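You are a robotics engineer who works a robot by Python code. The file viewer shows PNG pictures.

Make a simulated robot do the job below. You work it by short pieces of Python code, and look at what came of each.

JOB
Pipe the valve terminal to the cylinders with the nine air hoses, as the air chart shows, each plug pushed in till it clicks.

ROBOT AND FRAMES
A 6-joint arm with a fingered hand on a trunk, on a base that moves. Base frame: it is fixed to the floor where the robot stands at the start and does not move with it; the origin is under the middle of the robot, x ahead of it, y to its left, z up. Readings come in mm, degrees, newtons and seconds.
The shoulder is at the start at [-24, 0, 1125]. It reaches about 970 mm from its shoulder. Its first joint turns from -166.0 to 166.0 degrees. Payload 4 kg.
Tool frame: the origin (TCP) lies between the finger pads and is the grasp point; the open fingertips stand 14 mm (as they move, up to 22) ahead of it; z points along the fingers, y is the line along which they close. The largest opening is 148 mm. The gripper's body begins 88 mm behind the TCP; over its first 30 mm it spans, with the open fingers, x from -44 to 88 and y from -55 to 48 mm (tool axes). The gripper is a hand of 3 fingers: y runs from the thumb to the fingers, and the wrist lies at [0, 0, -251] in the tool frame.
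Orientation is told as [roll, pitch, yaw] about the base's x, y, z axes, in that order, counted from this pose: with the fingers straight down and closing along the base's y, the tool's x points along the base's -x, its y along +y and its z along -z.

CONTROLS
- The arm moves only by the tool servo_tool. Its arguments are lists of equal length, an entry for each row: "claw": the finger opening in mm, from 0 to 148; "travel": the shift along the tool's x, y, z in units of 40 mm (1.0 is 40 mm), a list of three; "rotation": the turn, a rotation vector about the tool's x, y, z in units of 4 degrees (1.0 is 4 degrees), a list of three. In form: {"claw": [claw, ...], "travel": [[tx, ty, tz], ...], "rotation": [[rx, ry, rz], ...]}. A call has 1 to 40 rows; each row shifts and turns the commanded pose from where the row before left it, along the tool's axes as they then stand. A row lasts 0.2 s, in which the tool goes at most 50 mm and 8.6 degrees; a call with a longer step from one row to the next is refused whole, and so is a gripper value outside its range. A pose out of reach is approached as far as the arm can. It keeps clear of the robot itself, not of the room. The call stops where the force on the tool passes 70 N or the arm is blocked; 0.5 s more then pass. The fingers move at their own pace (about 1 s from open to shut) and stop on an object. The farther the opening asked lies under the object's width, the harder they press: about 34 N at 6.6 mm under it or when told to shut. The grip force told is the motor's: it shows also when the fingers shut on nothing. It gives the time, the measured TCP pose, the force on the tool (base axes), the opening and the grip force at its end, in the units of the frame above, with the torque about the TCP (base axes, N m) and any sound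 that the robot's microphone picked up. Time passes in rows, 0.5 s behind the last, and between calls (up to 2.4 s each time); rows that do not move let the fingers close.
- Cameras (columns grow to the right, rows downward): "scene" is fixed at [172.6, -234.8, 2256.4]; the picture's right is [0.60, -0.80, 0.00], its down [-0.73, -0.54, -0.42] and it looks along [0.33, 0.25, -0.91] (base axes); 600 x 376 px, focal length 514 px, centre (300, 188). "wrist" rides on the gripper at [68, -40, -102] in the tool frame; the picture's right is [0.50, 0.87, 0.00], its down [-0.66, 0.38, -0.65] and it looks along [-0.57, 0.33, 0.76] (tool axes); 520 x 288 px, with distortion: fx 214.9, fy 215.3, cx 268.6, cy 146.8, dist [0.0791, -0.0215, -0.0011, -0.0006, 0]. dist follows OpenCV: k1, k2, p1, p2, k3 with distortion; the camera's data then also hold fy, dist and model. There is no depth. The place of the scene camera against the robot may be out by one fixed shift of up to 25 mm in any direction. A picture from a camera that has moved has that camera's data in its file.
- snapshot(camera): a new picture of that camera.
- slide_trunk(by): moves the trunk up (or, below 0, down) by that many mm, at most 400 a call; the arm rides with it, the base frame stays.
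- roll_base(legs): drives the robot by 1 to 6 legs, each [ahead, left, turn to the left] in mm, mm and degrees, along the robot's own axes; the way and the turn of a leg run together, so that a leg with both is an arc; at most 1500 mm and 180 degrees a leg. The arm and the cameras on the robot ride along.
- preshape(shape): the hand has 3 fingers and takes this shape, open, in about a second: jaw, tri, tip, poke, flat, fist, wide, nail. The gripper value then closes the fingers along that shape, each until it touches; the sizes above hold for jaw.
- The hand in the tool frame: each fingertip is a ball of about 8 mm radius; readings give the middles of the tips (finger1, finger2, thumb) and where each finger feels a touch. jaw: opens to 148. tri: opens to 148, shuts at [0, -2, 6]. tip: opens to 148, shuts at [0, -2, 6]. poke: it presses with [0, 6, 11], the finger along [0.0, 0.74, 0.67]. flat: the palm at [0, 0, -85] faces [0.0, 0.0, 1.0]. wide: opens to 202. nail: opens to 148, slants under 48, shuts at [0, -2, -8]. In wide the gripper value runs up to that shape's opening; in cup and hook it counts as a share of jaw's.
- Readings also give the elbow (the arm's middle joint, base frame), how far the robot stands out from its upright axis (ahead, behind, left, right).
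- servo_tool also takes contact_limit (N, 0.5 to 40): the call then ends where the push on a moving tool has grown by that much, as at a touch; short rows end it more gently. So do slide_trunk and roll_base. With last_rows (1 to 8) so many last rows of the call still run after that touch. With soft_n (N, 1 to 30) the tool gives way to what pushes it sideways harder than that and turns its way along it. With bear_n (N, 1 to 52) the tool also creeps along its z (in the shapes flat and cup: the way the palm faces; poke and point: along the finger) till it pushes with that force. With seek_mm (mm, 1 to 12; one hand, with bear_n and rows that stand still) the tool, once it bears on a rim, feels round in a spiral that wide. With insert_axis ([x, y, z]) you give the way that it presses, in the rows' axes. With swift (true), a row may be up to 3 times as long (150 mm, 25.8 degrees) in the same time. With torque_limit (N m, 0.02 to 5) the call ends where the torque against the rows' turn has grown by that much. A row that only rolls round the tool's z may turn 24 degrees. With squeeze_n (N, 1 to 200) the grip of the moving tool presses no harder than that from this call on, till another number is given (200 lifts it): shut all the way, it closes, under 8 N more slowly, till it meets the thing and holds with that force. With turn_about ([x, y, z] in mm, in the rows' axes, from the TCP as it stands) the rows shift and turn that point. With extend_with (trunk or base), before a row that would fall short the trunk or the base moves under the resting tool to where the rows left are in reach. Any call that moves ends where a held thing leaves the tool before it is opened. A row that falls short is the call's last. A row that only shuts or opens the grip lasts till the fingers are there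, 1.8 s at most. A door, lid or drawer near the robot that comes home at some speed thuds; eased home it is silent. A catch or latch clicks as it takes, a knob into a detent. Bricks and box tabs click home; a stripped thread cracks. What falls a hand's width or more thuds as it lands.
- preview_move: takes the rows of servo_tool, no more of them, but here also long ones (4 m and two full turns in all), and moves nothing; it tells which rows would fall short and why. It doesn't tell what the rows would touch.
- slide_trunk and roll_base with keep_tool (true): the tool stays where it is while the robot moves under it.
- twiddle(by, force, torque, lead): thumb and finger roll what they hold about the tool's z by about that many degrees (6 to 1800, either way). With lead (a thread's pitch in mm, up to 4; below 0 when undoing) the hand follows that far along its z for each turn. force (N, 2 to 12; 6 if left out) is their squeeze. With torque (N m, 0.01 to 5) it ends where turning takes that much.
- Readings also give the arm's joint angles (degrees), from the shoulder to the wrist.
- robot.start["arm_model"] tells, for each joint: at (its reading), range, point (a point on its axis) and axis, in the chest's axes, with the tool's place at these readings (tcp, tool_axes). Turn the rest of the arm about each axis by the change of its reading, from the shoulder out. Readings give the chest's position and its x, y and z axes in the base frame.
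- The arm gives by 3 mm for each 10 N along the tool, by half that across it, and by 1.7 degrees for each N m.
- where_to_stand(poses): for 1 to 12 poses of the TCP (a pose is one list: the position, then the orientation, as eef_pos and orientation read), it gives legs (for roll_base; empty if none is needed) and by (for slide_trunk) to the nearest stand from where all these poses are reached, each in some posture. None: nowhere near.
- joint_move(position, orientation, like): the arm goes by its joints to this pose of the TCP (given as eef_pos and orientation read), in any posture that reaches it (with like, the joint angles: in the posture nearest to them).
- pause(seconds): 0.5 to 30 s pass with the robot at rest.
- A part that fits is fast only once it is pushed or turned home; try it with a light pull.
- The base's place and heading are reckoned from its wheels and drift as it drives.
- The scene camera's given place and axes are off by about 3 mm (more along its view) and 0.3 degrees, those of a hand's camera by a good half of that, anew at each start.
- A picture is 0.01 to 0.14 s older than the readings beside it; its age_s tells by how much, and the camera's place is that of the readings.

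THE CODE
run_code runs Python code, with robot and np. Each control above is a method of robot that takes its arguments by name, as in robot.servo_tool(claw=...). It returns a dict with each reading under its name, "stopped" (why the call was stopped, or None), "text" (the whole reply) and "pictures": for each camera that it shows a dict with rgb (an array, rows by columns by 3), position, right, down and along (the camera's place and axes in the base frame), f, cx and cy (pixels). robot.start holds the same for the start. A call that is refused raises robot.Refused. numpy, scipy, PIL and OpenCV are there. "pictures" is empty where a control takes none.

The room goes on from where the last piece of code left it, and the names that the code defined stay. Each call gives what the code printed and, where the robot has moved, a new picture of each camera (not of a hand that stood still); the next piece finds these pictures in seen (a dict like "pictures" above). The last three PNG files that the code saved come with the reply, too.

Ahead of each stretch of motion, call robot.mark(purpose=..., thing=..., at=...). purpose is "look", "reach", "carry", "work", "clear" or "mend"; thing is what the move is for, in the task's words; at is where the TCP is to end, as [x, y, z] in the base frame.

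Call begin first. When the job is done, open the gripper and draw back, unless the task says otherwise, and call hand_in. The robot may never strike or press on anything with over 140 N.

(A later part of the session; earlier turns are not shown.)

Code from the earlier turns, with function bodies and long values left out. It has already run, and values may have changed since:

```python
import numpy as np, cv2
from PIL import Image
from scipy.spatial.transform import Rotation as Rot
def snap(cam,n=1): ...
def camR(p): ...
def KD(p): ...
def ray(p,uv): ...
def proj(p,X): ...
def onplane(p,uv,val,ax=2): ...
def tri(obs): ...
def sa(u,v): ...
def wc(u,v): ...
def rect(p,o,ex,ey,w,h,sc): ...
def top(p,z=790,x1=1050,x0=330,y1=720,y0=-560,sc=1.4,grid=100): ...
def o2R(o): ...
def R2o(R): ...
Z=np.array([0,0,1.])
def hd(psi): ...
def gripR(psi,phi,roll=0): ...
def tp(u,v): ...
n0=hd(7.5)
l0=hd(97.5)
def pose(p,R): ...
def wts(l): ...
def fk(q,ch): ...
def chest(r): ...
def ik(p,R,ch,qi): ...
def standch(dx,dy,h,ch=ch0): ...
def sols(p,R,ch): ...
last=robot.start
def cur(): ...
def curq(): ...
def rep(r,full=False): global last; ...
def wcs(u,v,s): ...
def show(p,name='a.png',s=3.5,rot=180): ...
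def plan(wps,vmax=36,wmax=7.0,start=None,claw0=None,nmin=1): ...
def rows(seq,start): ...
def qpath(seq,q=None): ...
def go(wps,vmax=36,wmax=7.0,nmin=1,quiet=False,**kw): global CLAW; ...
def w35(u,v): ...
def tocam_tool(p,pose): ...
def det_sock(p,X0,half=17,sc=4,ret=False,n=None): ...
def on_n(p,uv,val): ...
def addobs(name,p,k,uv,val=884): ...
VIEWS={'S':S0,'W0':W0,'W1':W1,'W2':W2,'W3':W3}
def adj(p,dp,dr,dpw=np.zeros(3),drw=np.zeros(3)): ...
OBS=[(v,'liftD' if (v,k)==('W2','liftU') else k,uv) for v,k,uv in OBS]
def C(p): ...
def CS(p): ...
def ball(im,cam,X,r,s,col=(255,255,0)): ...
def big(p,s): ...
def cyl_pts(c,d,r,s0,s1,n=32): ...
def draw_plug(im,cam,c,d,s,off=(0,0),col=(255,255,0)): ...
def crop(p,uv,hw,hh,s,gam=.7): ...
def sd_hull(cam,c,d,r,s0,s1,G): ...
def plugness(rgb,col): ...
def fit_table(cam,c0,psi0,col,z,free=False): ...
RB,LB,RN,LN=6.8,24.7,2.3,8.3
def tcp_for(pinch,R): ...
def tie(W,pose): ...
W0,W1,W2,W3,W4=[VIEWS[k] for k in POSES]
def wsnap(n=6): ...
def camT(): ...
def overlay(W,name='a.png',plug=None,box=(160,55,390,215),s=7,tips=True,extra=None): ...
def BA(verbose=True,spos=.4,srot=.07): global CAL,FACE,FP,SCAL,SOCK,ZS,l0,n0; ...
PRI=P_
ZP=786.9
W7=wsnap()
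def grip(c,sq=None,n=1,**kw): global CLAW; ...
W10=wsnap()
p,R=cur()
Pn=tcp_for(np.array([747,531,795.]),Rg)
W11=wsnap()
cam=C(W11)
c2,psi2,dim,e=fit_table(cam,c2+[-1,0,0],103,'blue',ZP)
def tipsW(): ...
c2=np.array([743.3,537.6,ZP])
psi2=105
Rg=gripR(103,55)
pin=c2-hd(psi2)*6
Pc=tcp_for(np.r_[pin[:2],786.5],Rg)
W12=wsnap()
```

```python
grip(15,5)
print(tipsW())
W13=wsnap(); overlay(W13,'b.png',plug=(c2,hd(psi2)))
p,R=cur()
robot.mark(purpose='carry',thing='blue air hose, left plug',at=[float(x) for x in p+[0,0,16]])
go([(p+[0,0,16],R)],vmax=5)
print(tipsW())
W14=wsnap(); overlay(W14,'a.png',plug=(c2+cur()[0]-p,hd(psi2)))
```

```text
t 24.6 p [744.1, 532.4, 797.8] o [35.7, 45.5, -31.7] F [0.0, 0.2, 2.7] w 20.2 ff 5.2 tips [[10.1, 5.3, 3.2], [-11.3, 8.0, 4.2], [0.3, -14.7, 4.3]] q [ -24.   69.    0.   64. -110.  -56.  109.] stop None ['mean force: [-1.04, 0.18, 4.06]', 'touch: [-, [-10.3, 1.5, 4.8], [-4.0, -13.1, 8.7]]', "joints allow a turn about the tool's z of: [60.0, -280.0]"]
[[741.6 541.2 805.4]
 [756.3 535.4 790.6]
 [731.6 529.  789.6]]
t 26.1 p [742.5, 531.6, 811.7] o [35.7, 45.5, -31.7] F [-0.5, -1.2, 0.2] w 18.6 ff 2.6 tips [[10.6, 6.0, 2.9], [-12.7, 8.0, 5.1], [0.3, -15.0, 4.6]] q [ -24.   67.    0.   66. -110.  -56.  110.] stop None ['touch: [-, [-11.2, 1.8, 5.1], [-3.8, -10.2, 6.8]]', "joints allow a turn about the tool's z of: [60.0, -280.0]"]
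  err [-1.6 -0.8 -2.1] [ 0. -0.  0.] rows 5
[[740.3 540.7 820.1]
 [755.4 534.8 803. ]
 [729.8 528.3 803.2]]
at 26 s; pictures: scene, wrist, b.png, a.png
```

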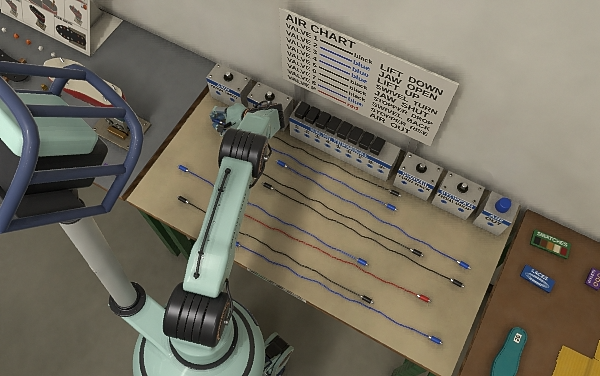

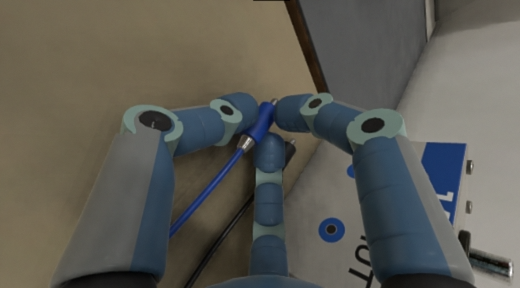

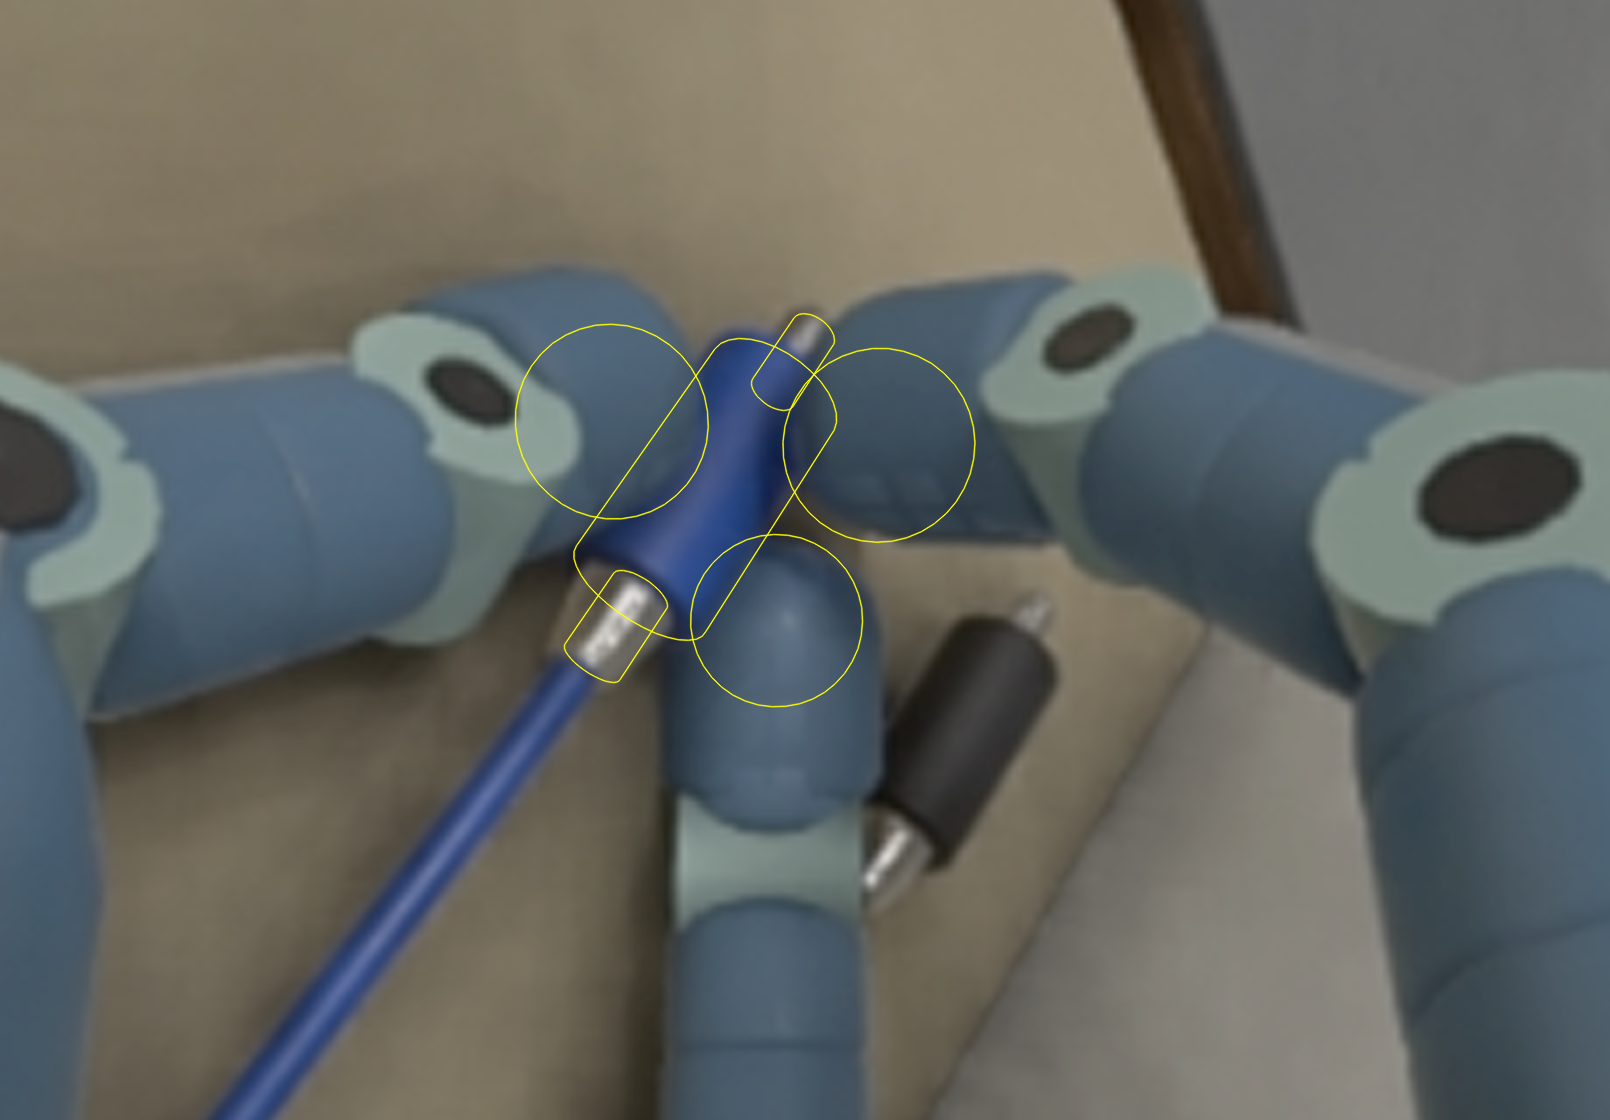

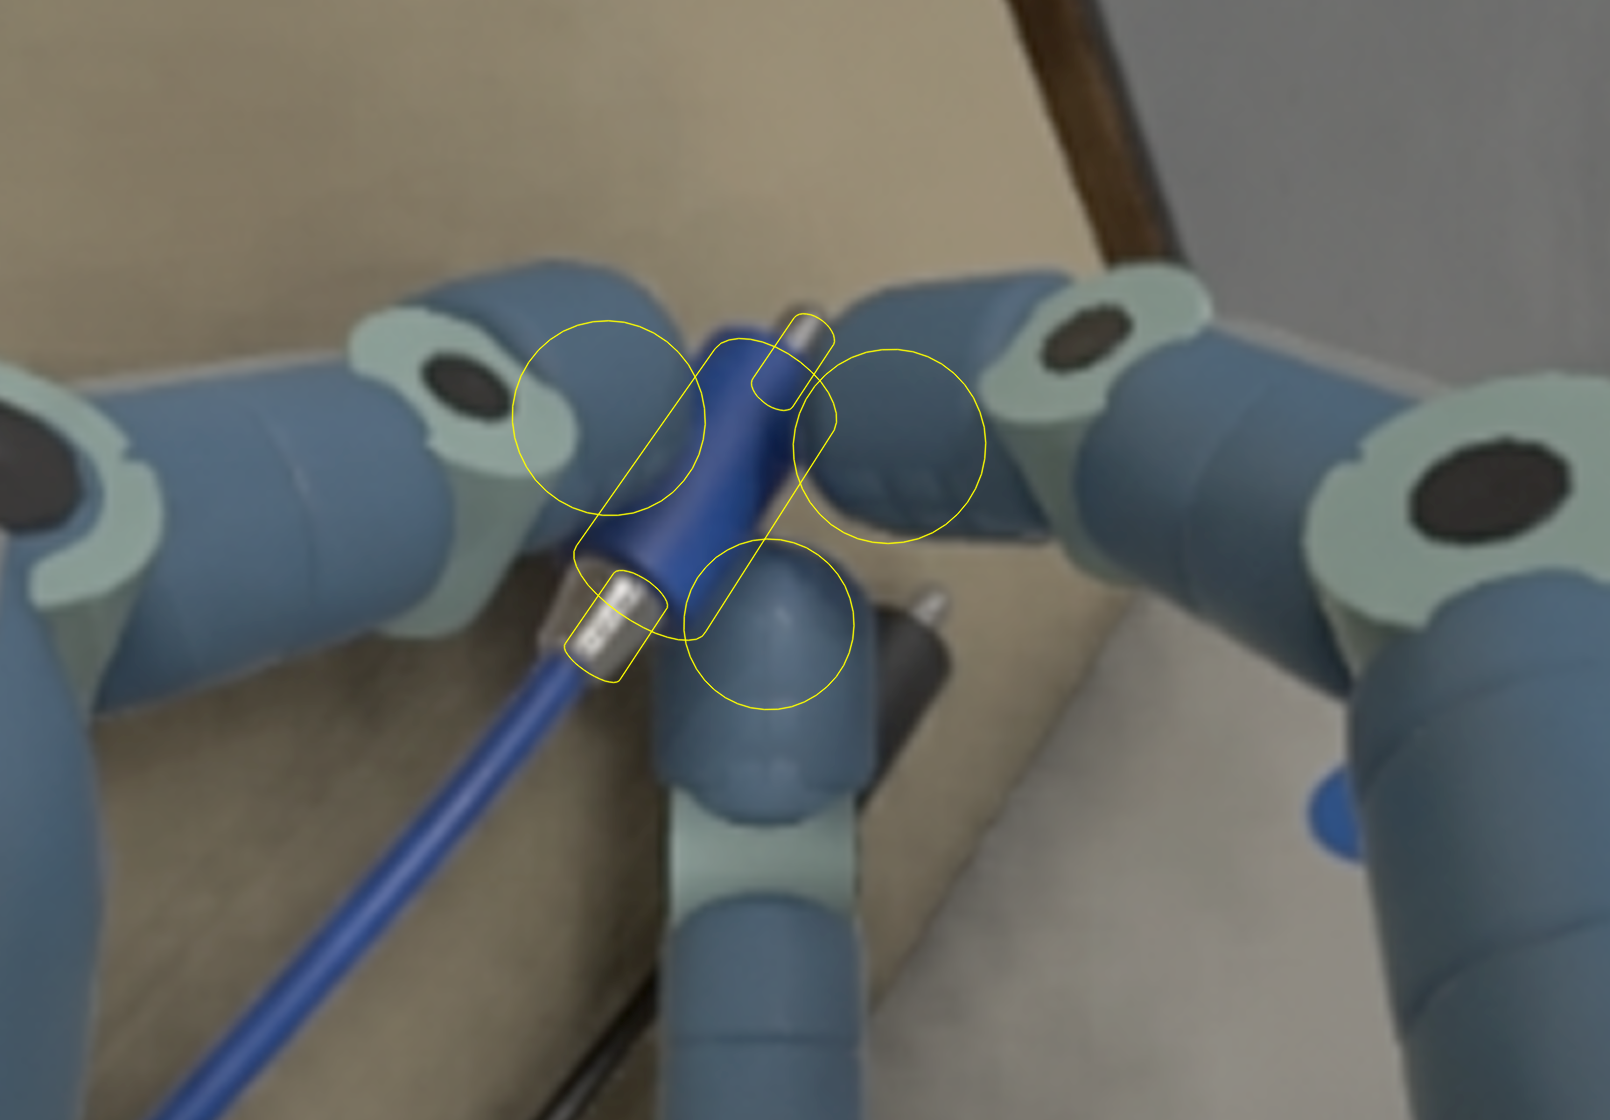

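```python
def zoomplug(W,c,d,name='a.png',s=14,hw=46,hh=40,mid=None,grid=True,extra=None):
    cam=C(W); uv=proj(cam,c) if mid is None else mid
    im,off=crop(cam,uv,hw,hh,s); raw=im.copy(); draw_plug(im,cam,c,d,s,off)
    if extra: extra(im,cam,s,off)
    if grid:
        for u in range(int(np.ceil(off[0]/10))*10,off[0]+2*hw,10):
            cv2.putText(raw,str(u),(int((u-off[0]+.5)*s)-14,14),0,.45,(255,255,255),1)
            for v in range(int(np.ceil(off[1]/10))*10,off[1]+2*hh,10): cv2.drawMarker(raw,(int((u-off[0]+.5)*s),int((v-off[1]+.5)*s)),(255,255,255),0,5,1)
        for v in range(int(np.ceil(off[1]/10))*10,off[1]+2*hh,10): cv2.putText(raw,str(v),(2,int((v-off[1]+.5)*s)+4),0,.45,(255,255,255),1)
    Image.fromarray(np.hstack([raw,im])).save(name); print('crop off',off,'scale',s)
p13,R13=W13['pose']; ct=R13.T@(c2-p13); dt=R13.T@hd(psi2); print('in hand',ct,dt)
p,R=cur(); zoomplug(W14,p+R@ct,R@dt,hw=32,hh=36)
zoomplug(W7,np.array([746.1,538,786.9]),hd(108.1),'b.png',hw=32,hh=36)
def insR(dt,Rn=None):
    Rn=gripR(np.degrees(np.arctan2(n0[1],n0[0])),55) if Rn is None else Rn
    d=Rn@dt; ax=np.cross(d,n0); return Rot.from_rotvec(ax/max(np.linalg.norm(ax),1e-9)*np.arccos(np.clip(d@n0,-1,1))).as_matrix()@Rn
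Ri=insR(dt); tip_t=ct+dt*(LB/2+LN)
Pi=SOCK['jawO']-n0*14-Ri@tip_t; print(Pi,R2o(Ri))
mid=(p+Pi)/2-n0*12; mid[2]=Pi[2]+5
seq,st=plan([(mid,gripR(60,55)),(Pi,Ri)],vmax=20,wmax=6); Q,E=qpath(seq); print(np.c_[Q,E])
```

```text
in hand [-5.4 -2.6 10.5] [0.5 0.3 0.8]
crop off (229, 88) scale 14
crop off (229, 80) scale 14
[776.7 580.  841.5] [  35.8   45.4 -129.1]
[[ -24.1   65.2   69.4 -106.5  -53.1  108.2    0. ]
 [ -25.    62.1   75.6  -99.2  -48.2  105.     0. ]
 [ -26.1   59.5   80.9  -90.9  -43.9  101.3    0. ]
 [ -27.4   57.2   85.5  -81.6  -40.1   96.9    0. ]
 [ -29.1   55.4   89.4  -71.2  -36.9   91.8    0. ]
 [ -30.9   54.    92.5  -59.6  -34.3   85.8    0. ]
 [ -32.9   53.    94.9  -47.   -32.4   79.     0. ]
 [ -35.1   52.6   96.5  -33.6  -31.2   71.7    0. ]
 [ -37.4   52.5   97.4  -19.9  -30.7   64.4    0. ]
 [ -39.8   52.7   97.5   -6.4  -30.7   57.2    0. ]
 [ -42.1   53.1   96.8    7.   -31.    50.3    0. ]
 [ -44.4   53.9   95.3   20.1  -31.7   43.4    0. ]
 [ -46.5   55.    93.1   32.8  -32.8   36.7    0. ]
 [ -48.5   56.3   90.    45.1  -34.4   30.2    0. ]
 [ -50.3   58.    86.2   56.7  -36.5   23.9    0. ]
 [ -51.8   60.1   81.5   67.6  -39.1   18.     0. ]
 [ -52.7   61.8   77.6   74.7  -41.4   14.1    0. ]
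 [ -53.    62.6   75.8   77.5  -42.4   12.5    0. ]]
at 26 s; pictures: a.png, b.png
```

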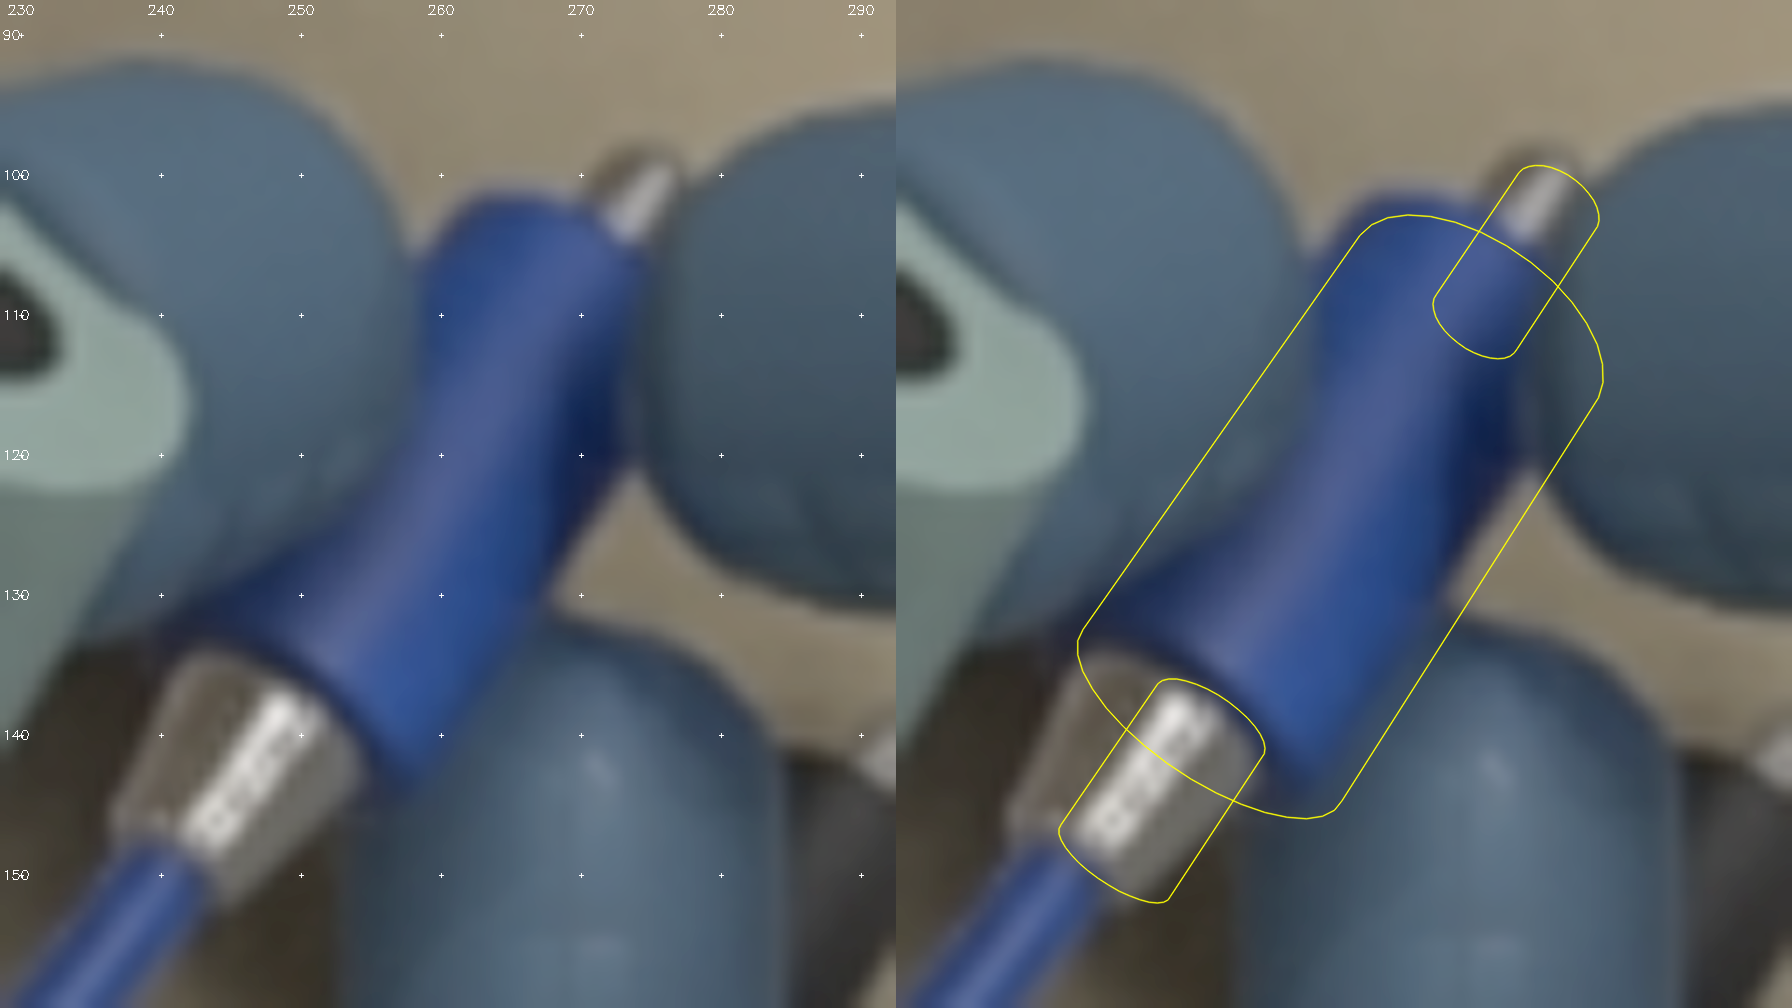

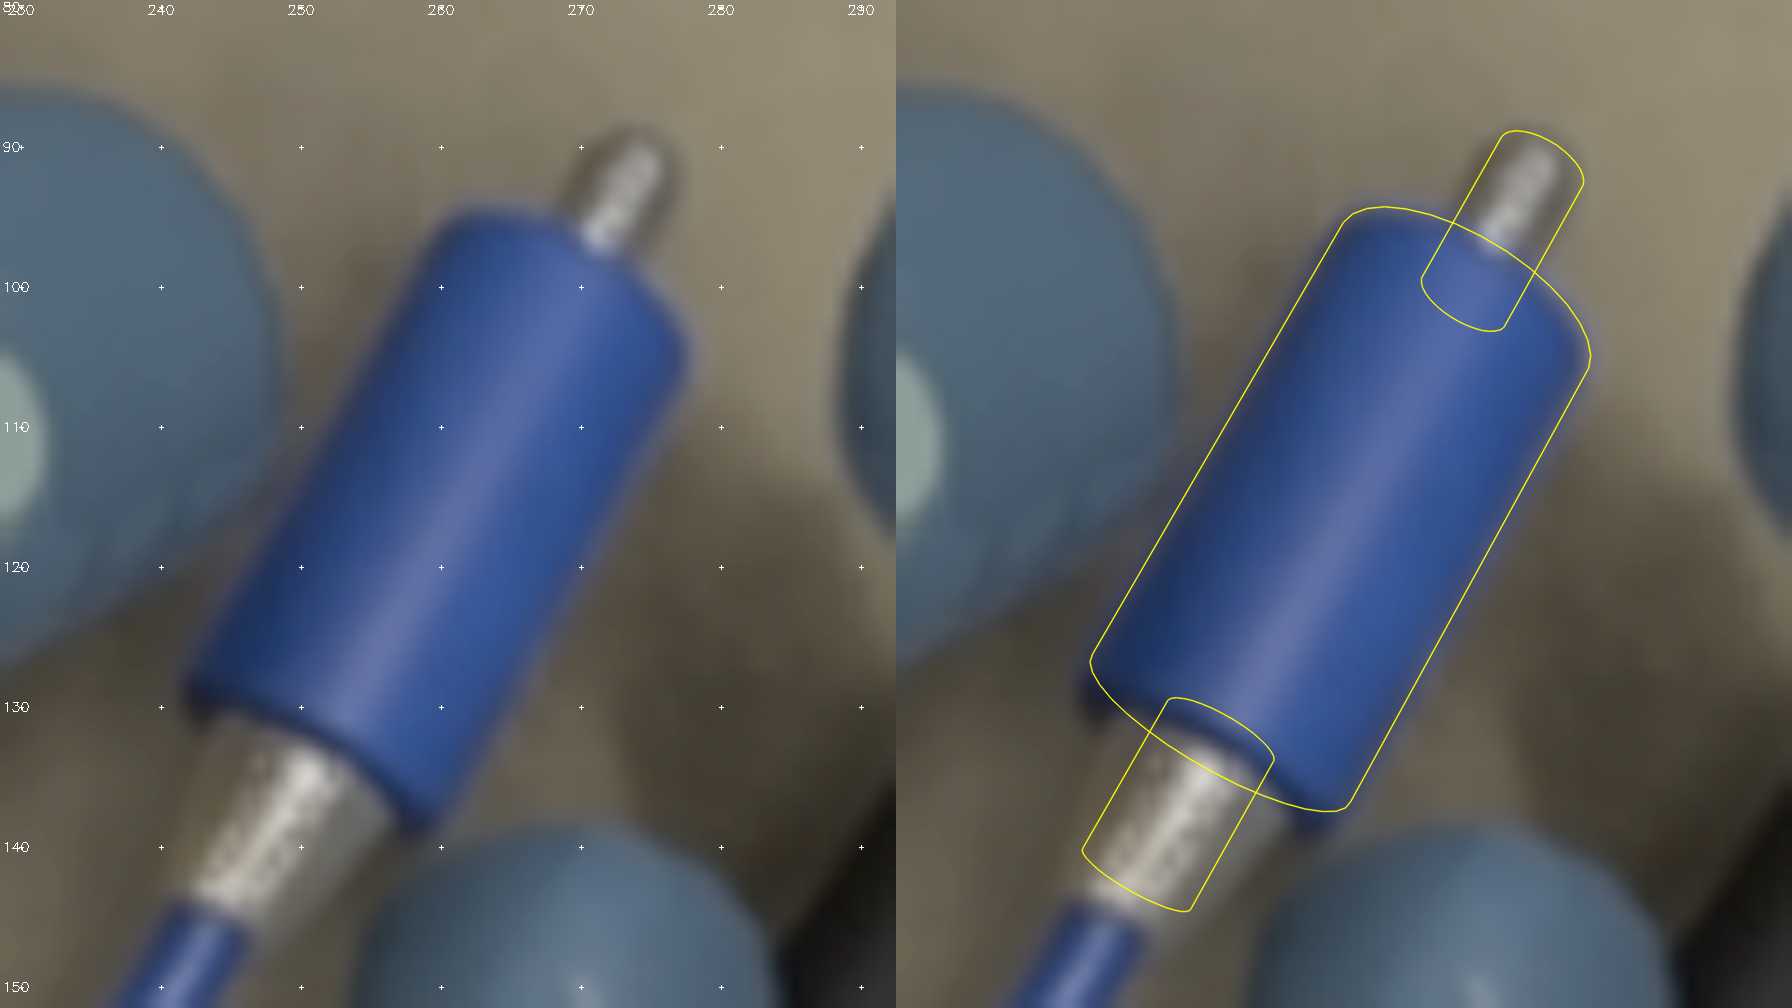

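```python
robot.mark(purpose='carry',thing='blue air hose, left plug to JAW OPEN',at=[float(x) for x in Pi])
go([(mid,gripR(60,55)),(Pi,Ri)],vmax=20,wmax=6)
print(tipsW())
W15=wsnap()
p,R=cur()
def sockmark(k):
    def f(im,cam,s,off=(0,0)):
        t=np.linspace(0,2*np.pi,40)[:,None]
        for r in (9,3):
            uv=(proj(cam,SOCK[k]+r*(np.cos(t)*l0+np.sin(t)*Z))+.5-np.array(off))*s-.5
            cv2.polylines(im,[np.round(uv*4).astype(np.int32)],True,(255,80,80),1,cv2.LINE_AA,2)
    return f
zoomplug(W15,p+R@ct,R@dt,s=11,hw=42,hh=48,mid=proj(C(W15),p+R@(ct+dt*12)),extra=sockmark('jawO'))
S=snap('scene',4); Image.fromarray(top(CS(S),z=783)).save('b.png')
```

```text
t 30.2 p [776.8, 581.0, 842.7] o [36.5, 45.1, -128.6] F [-0.3, -0.1, 0.3] w 17.5 ff 3.1 tips [[10.6, 4.3, 3.7], [-12.7, 8.0, 5.1], [0.3, -15.0, 4.6]] q [-53.  63.   0.  76.  78. -43.  12.] stop None ['touch: [-, [-11.3, 1.8, 6.5], [-2.4, -9.3, 6.1]]', "joints allow a turn about the tool's z of: [160.0, -180.0]"]
  err [0.1 1.  1.2] [-0.5 -0.2  0. ] rows 18
[[786.1 583.5 849.9]
 [778.3 567.7 834.2]
 [775.2 594.  834. ]]
crop off (228, 63) scale 11
at 31 s; pictures: scene, wrist, a.png, b.png
```

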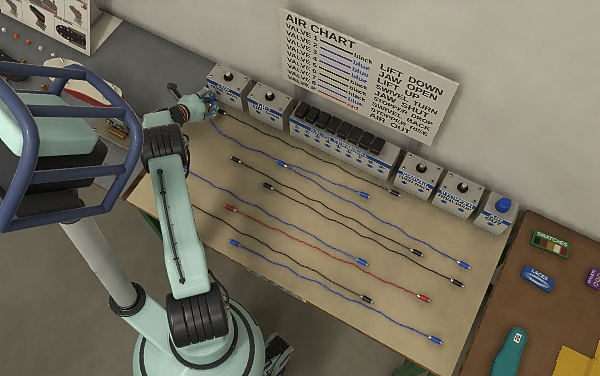

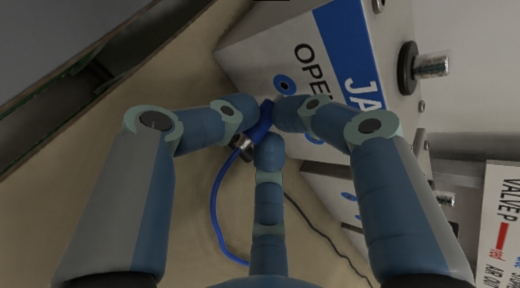

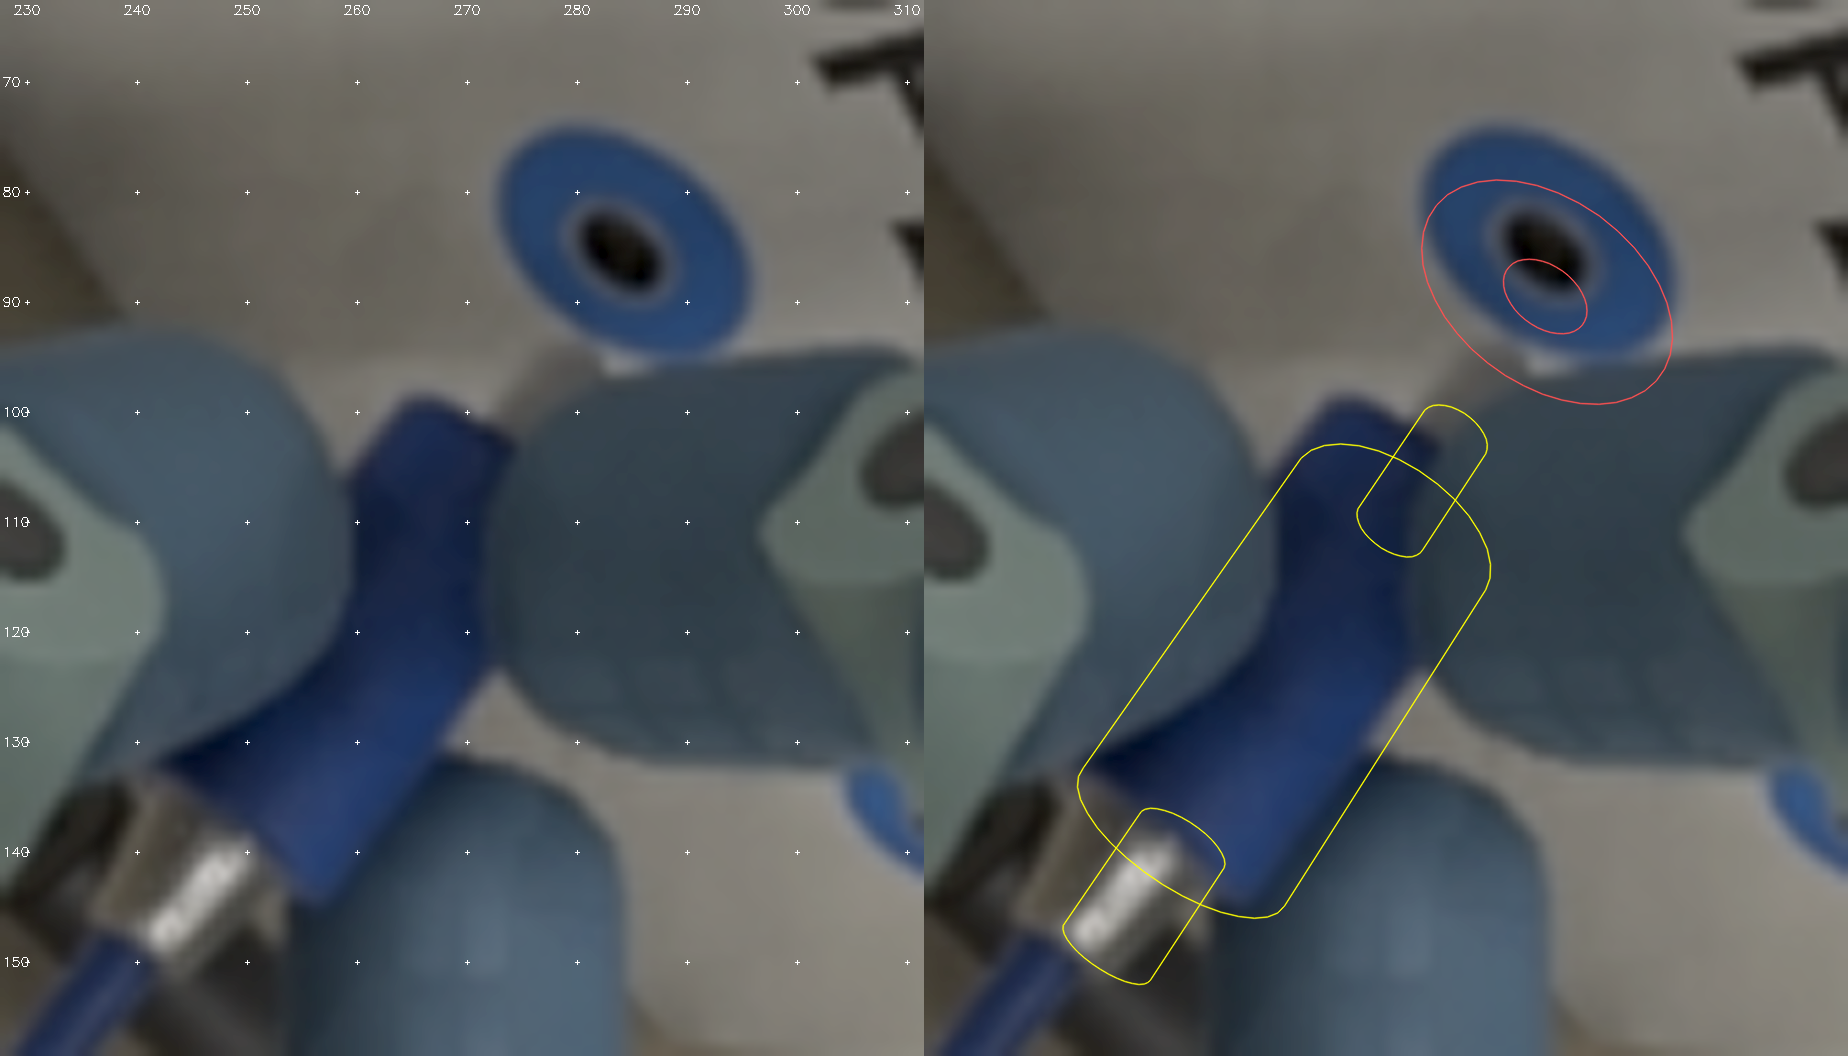

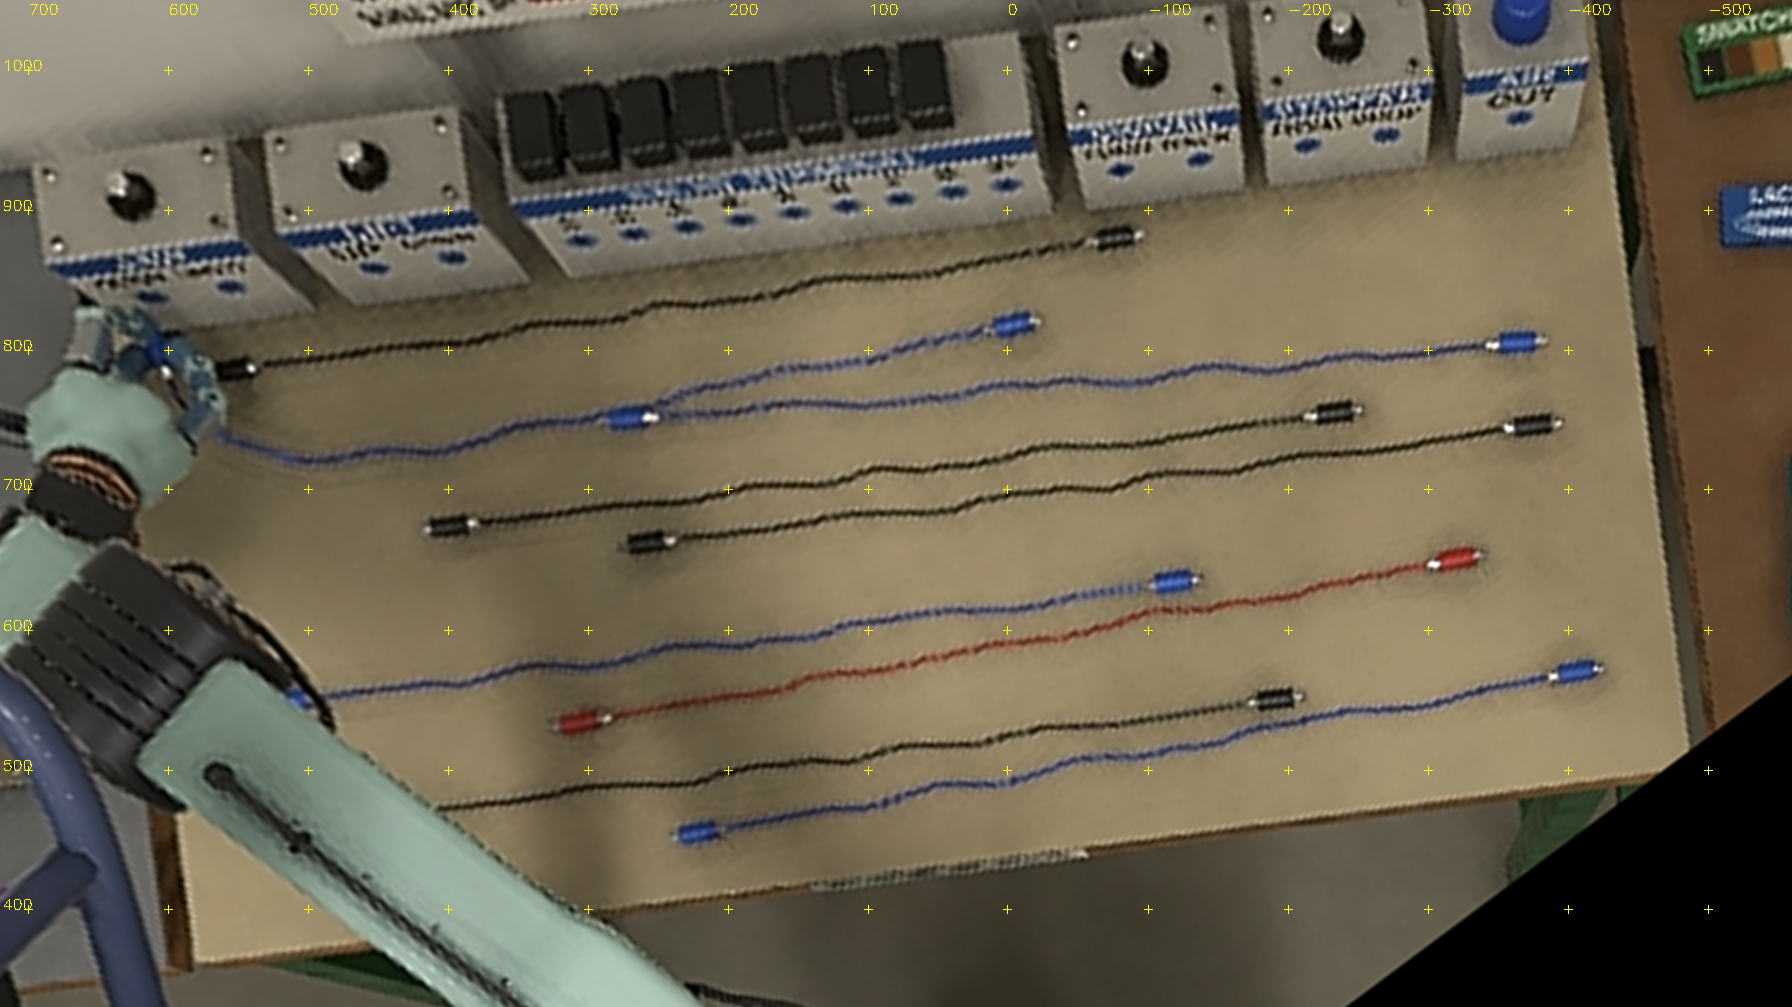

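```python
def addview(name,W,keys):
    VIEWS[name]=W
    for k in keys:
        d=det_sock(C(W),SOCK[k]); print(k,d[0],round(d[1],1),d[2]-SOCK[k]); OBS.append((name,k,d[0]))
VIEWS['W15']=W15; OBS.append(('W15','jawO',np.array([283.9,85.3])))
addview('W11',W11,['jawS']); addview('W12',W12,['jawS']); addview('W14',W14,['jawS'])
show(W15,'b.png',rot=0)
PRI[0]=lambda S,V,a,F:(F['2L'][2]-787.3)/0.7
s=BA(); print(camT()['position'])
i=0
for v,k,uv in OBS:
    if v not in('S','W0','W1'): print(v,k,s.fun[i:i+2]*.4)
    i+=2
```

```text
jawS [341.4 223. ] 17.6 [ 0.  -0.2  2.4]
jawS [349.9 237.7] 17.7 [ 0.1 -0.4  1.5]
jawS [330.7 229.2] 18.0 [-0.1  0.9 -0.4]
line [  7.39 886.38 829.81] [0.17 1.28 0.6 ] cost 21.8 230
lat [ 474.84  419.62  319.7   264.62  175.12  138.17  101.22   64.27   27.31   -9.64  -46.6   -83.56 -120.51 -199.79 -254.66 -329.7  -384.76 -477.21]
scene [ 6.64  1.48 -9.93  0.09 -0.09  0.05] wrist [ 0.03  3.88  3.23 -0.03  0.05 -0.05] [0.39 0.78 1.03 0.11 0.09 0.14]
W4 [ 0.25  0.16  0.53  0.03 -0.04 -0.  ]
W5 [-0.04  0.16  0.13  0.02 -0.    0.  ]
W15 [-0.06 -0.21  0.04 -0.01  0.   -0.01]
W11 [-0.32 -0.06 -1.21 -0.03  0.06  0.01]
W12 [-0.25  0.07 -0.56 -0.02  0.04  0.01]
W14 [ 0.48 -0.43  0.4  -0.   -0.04 -0.04]
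1L [784.46 551.3  787.38] -37.5
2L [749.46 533.92 787.38] -74.4
boxTL [813.67 620.33 888.82] 0.3
boxBR [827.85 493.21 785.39] -1.9
priors [ 0.11 -0.01 -0.3 ]
[  64.   -37.  -102.1]
W2 jawO [0. 0.]
W2 jawS [0.  0.1]
W2 liftD [ 0.2 -0.1]
W3 jawS [ 0.1 -0.3]
W4 jawS [ 0.2 -0. ]
W4 jawO [0.2 0.1]
W5 jawS [0. 0.]
W15 jawO [0.1 0.1]
W11 jawS [-0.5 -0.2]
W12 jawS [-0.2 -0.2]
W14 jawS [0.1 0.4]
at 31 s; pictures: b.png
```

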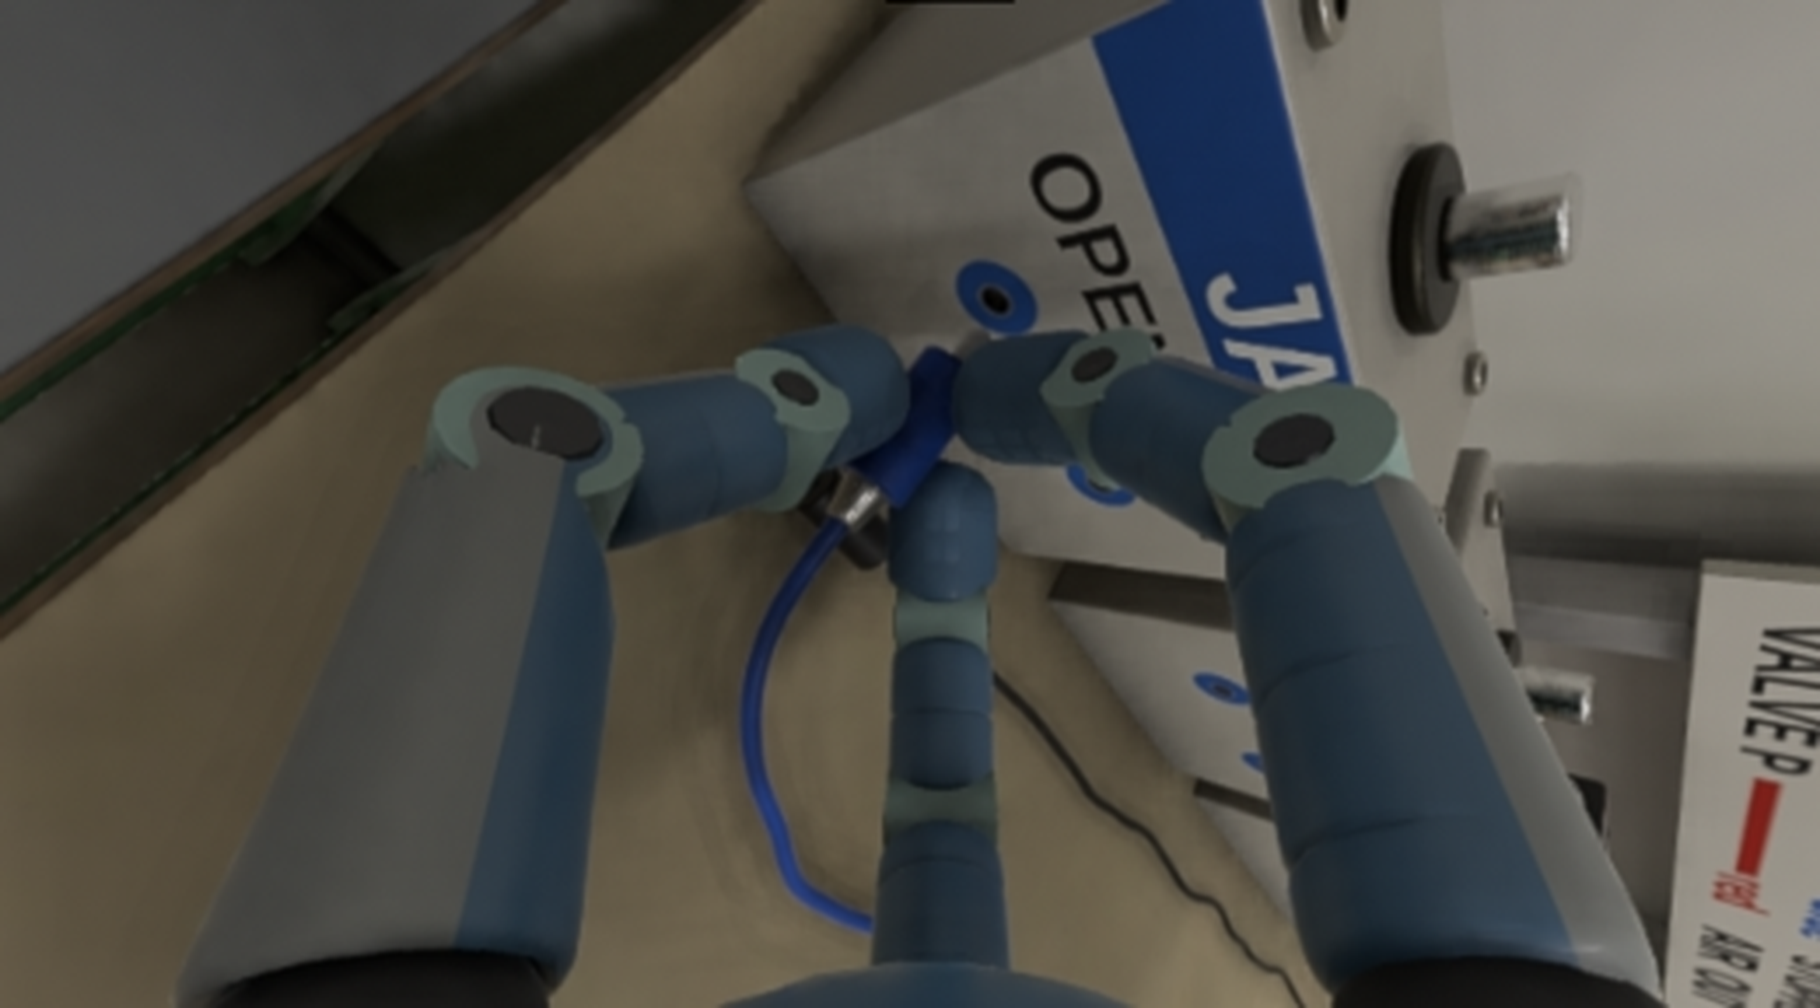

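```python
def faceimg(W,k='jawO',l=50,u=70,w=150,h=130,sc=5): 
    im=rect(C(W),SOCK[k]+l0*l+Z*u,-l0,-Z,w,h,sc); im=np.clip((im/255.)**.8*255,0,255).astype(np.uint8)
    return im
ims=[]
for W in (W2,W3,W4,W15):
    im=faceimg(W,w=170,h=130,sc=5).copy()
    for a in range(0,171,10):
        for b in range(0,131,10): cv2.drawMarker(im,(a*5,b*5),(255,255,0),0,5,1)
    ims.append(im)
Image.fromarray(np.vstack([np.hstack(ims[:2]),np.hstack(ims[2:])])).save('a.png')
```

```text
at 31 s; pictures: a.png
```

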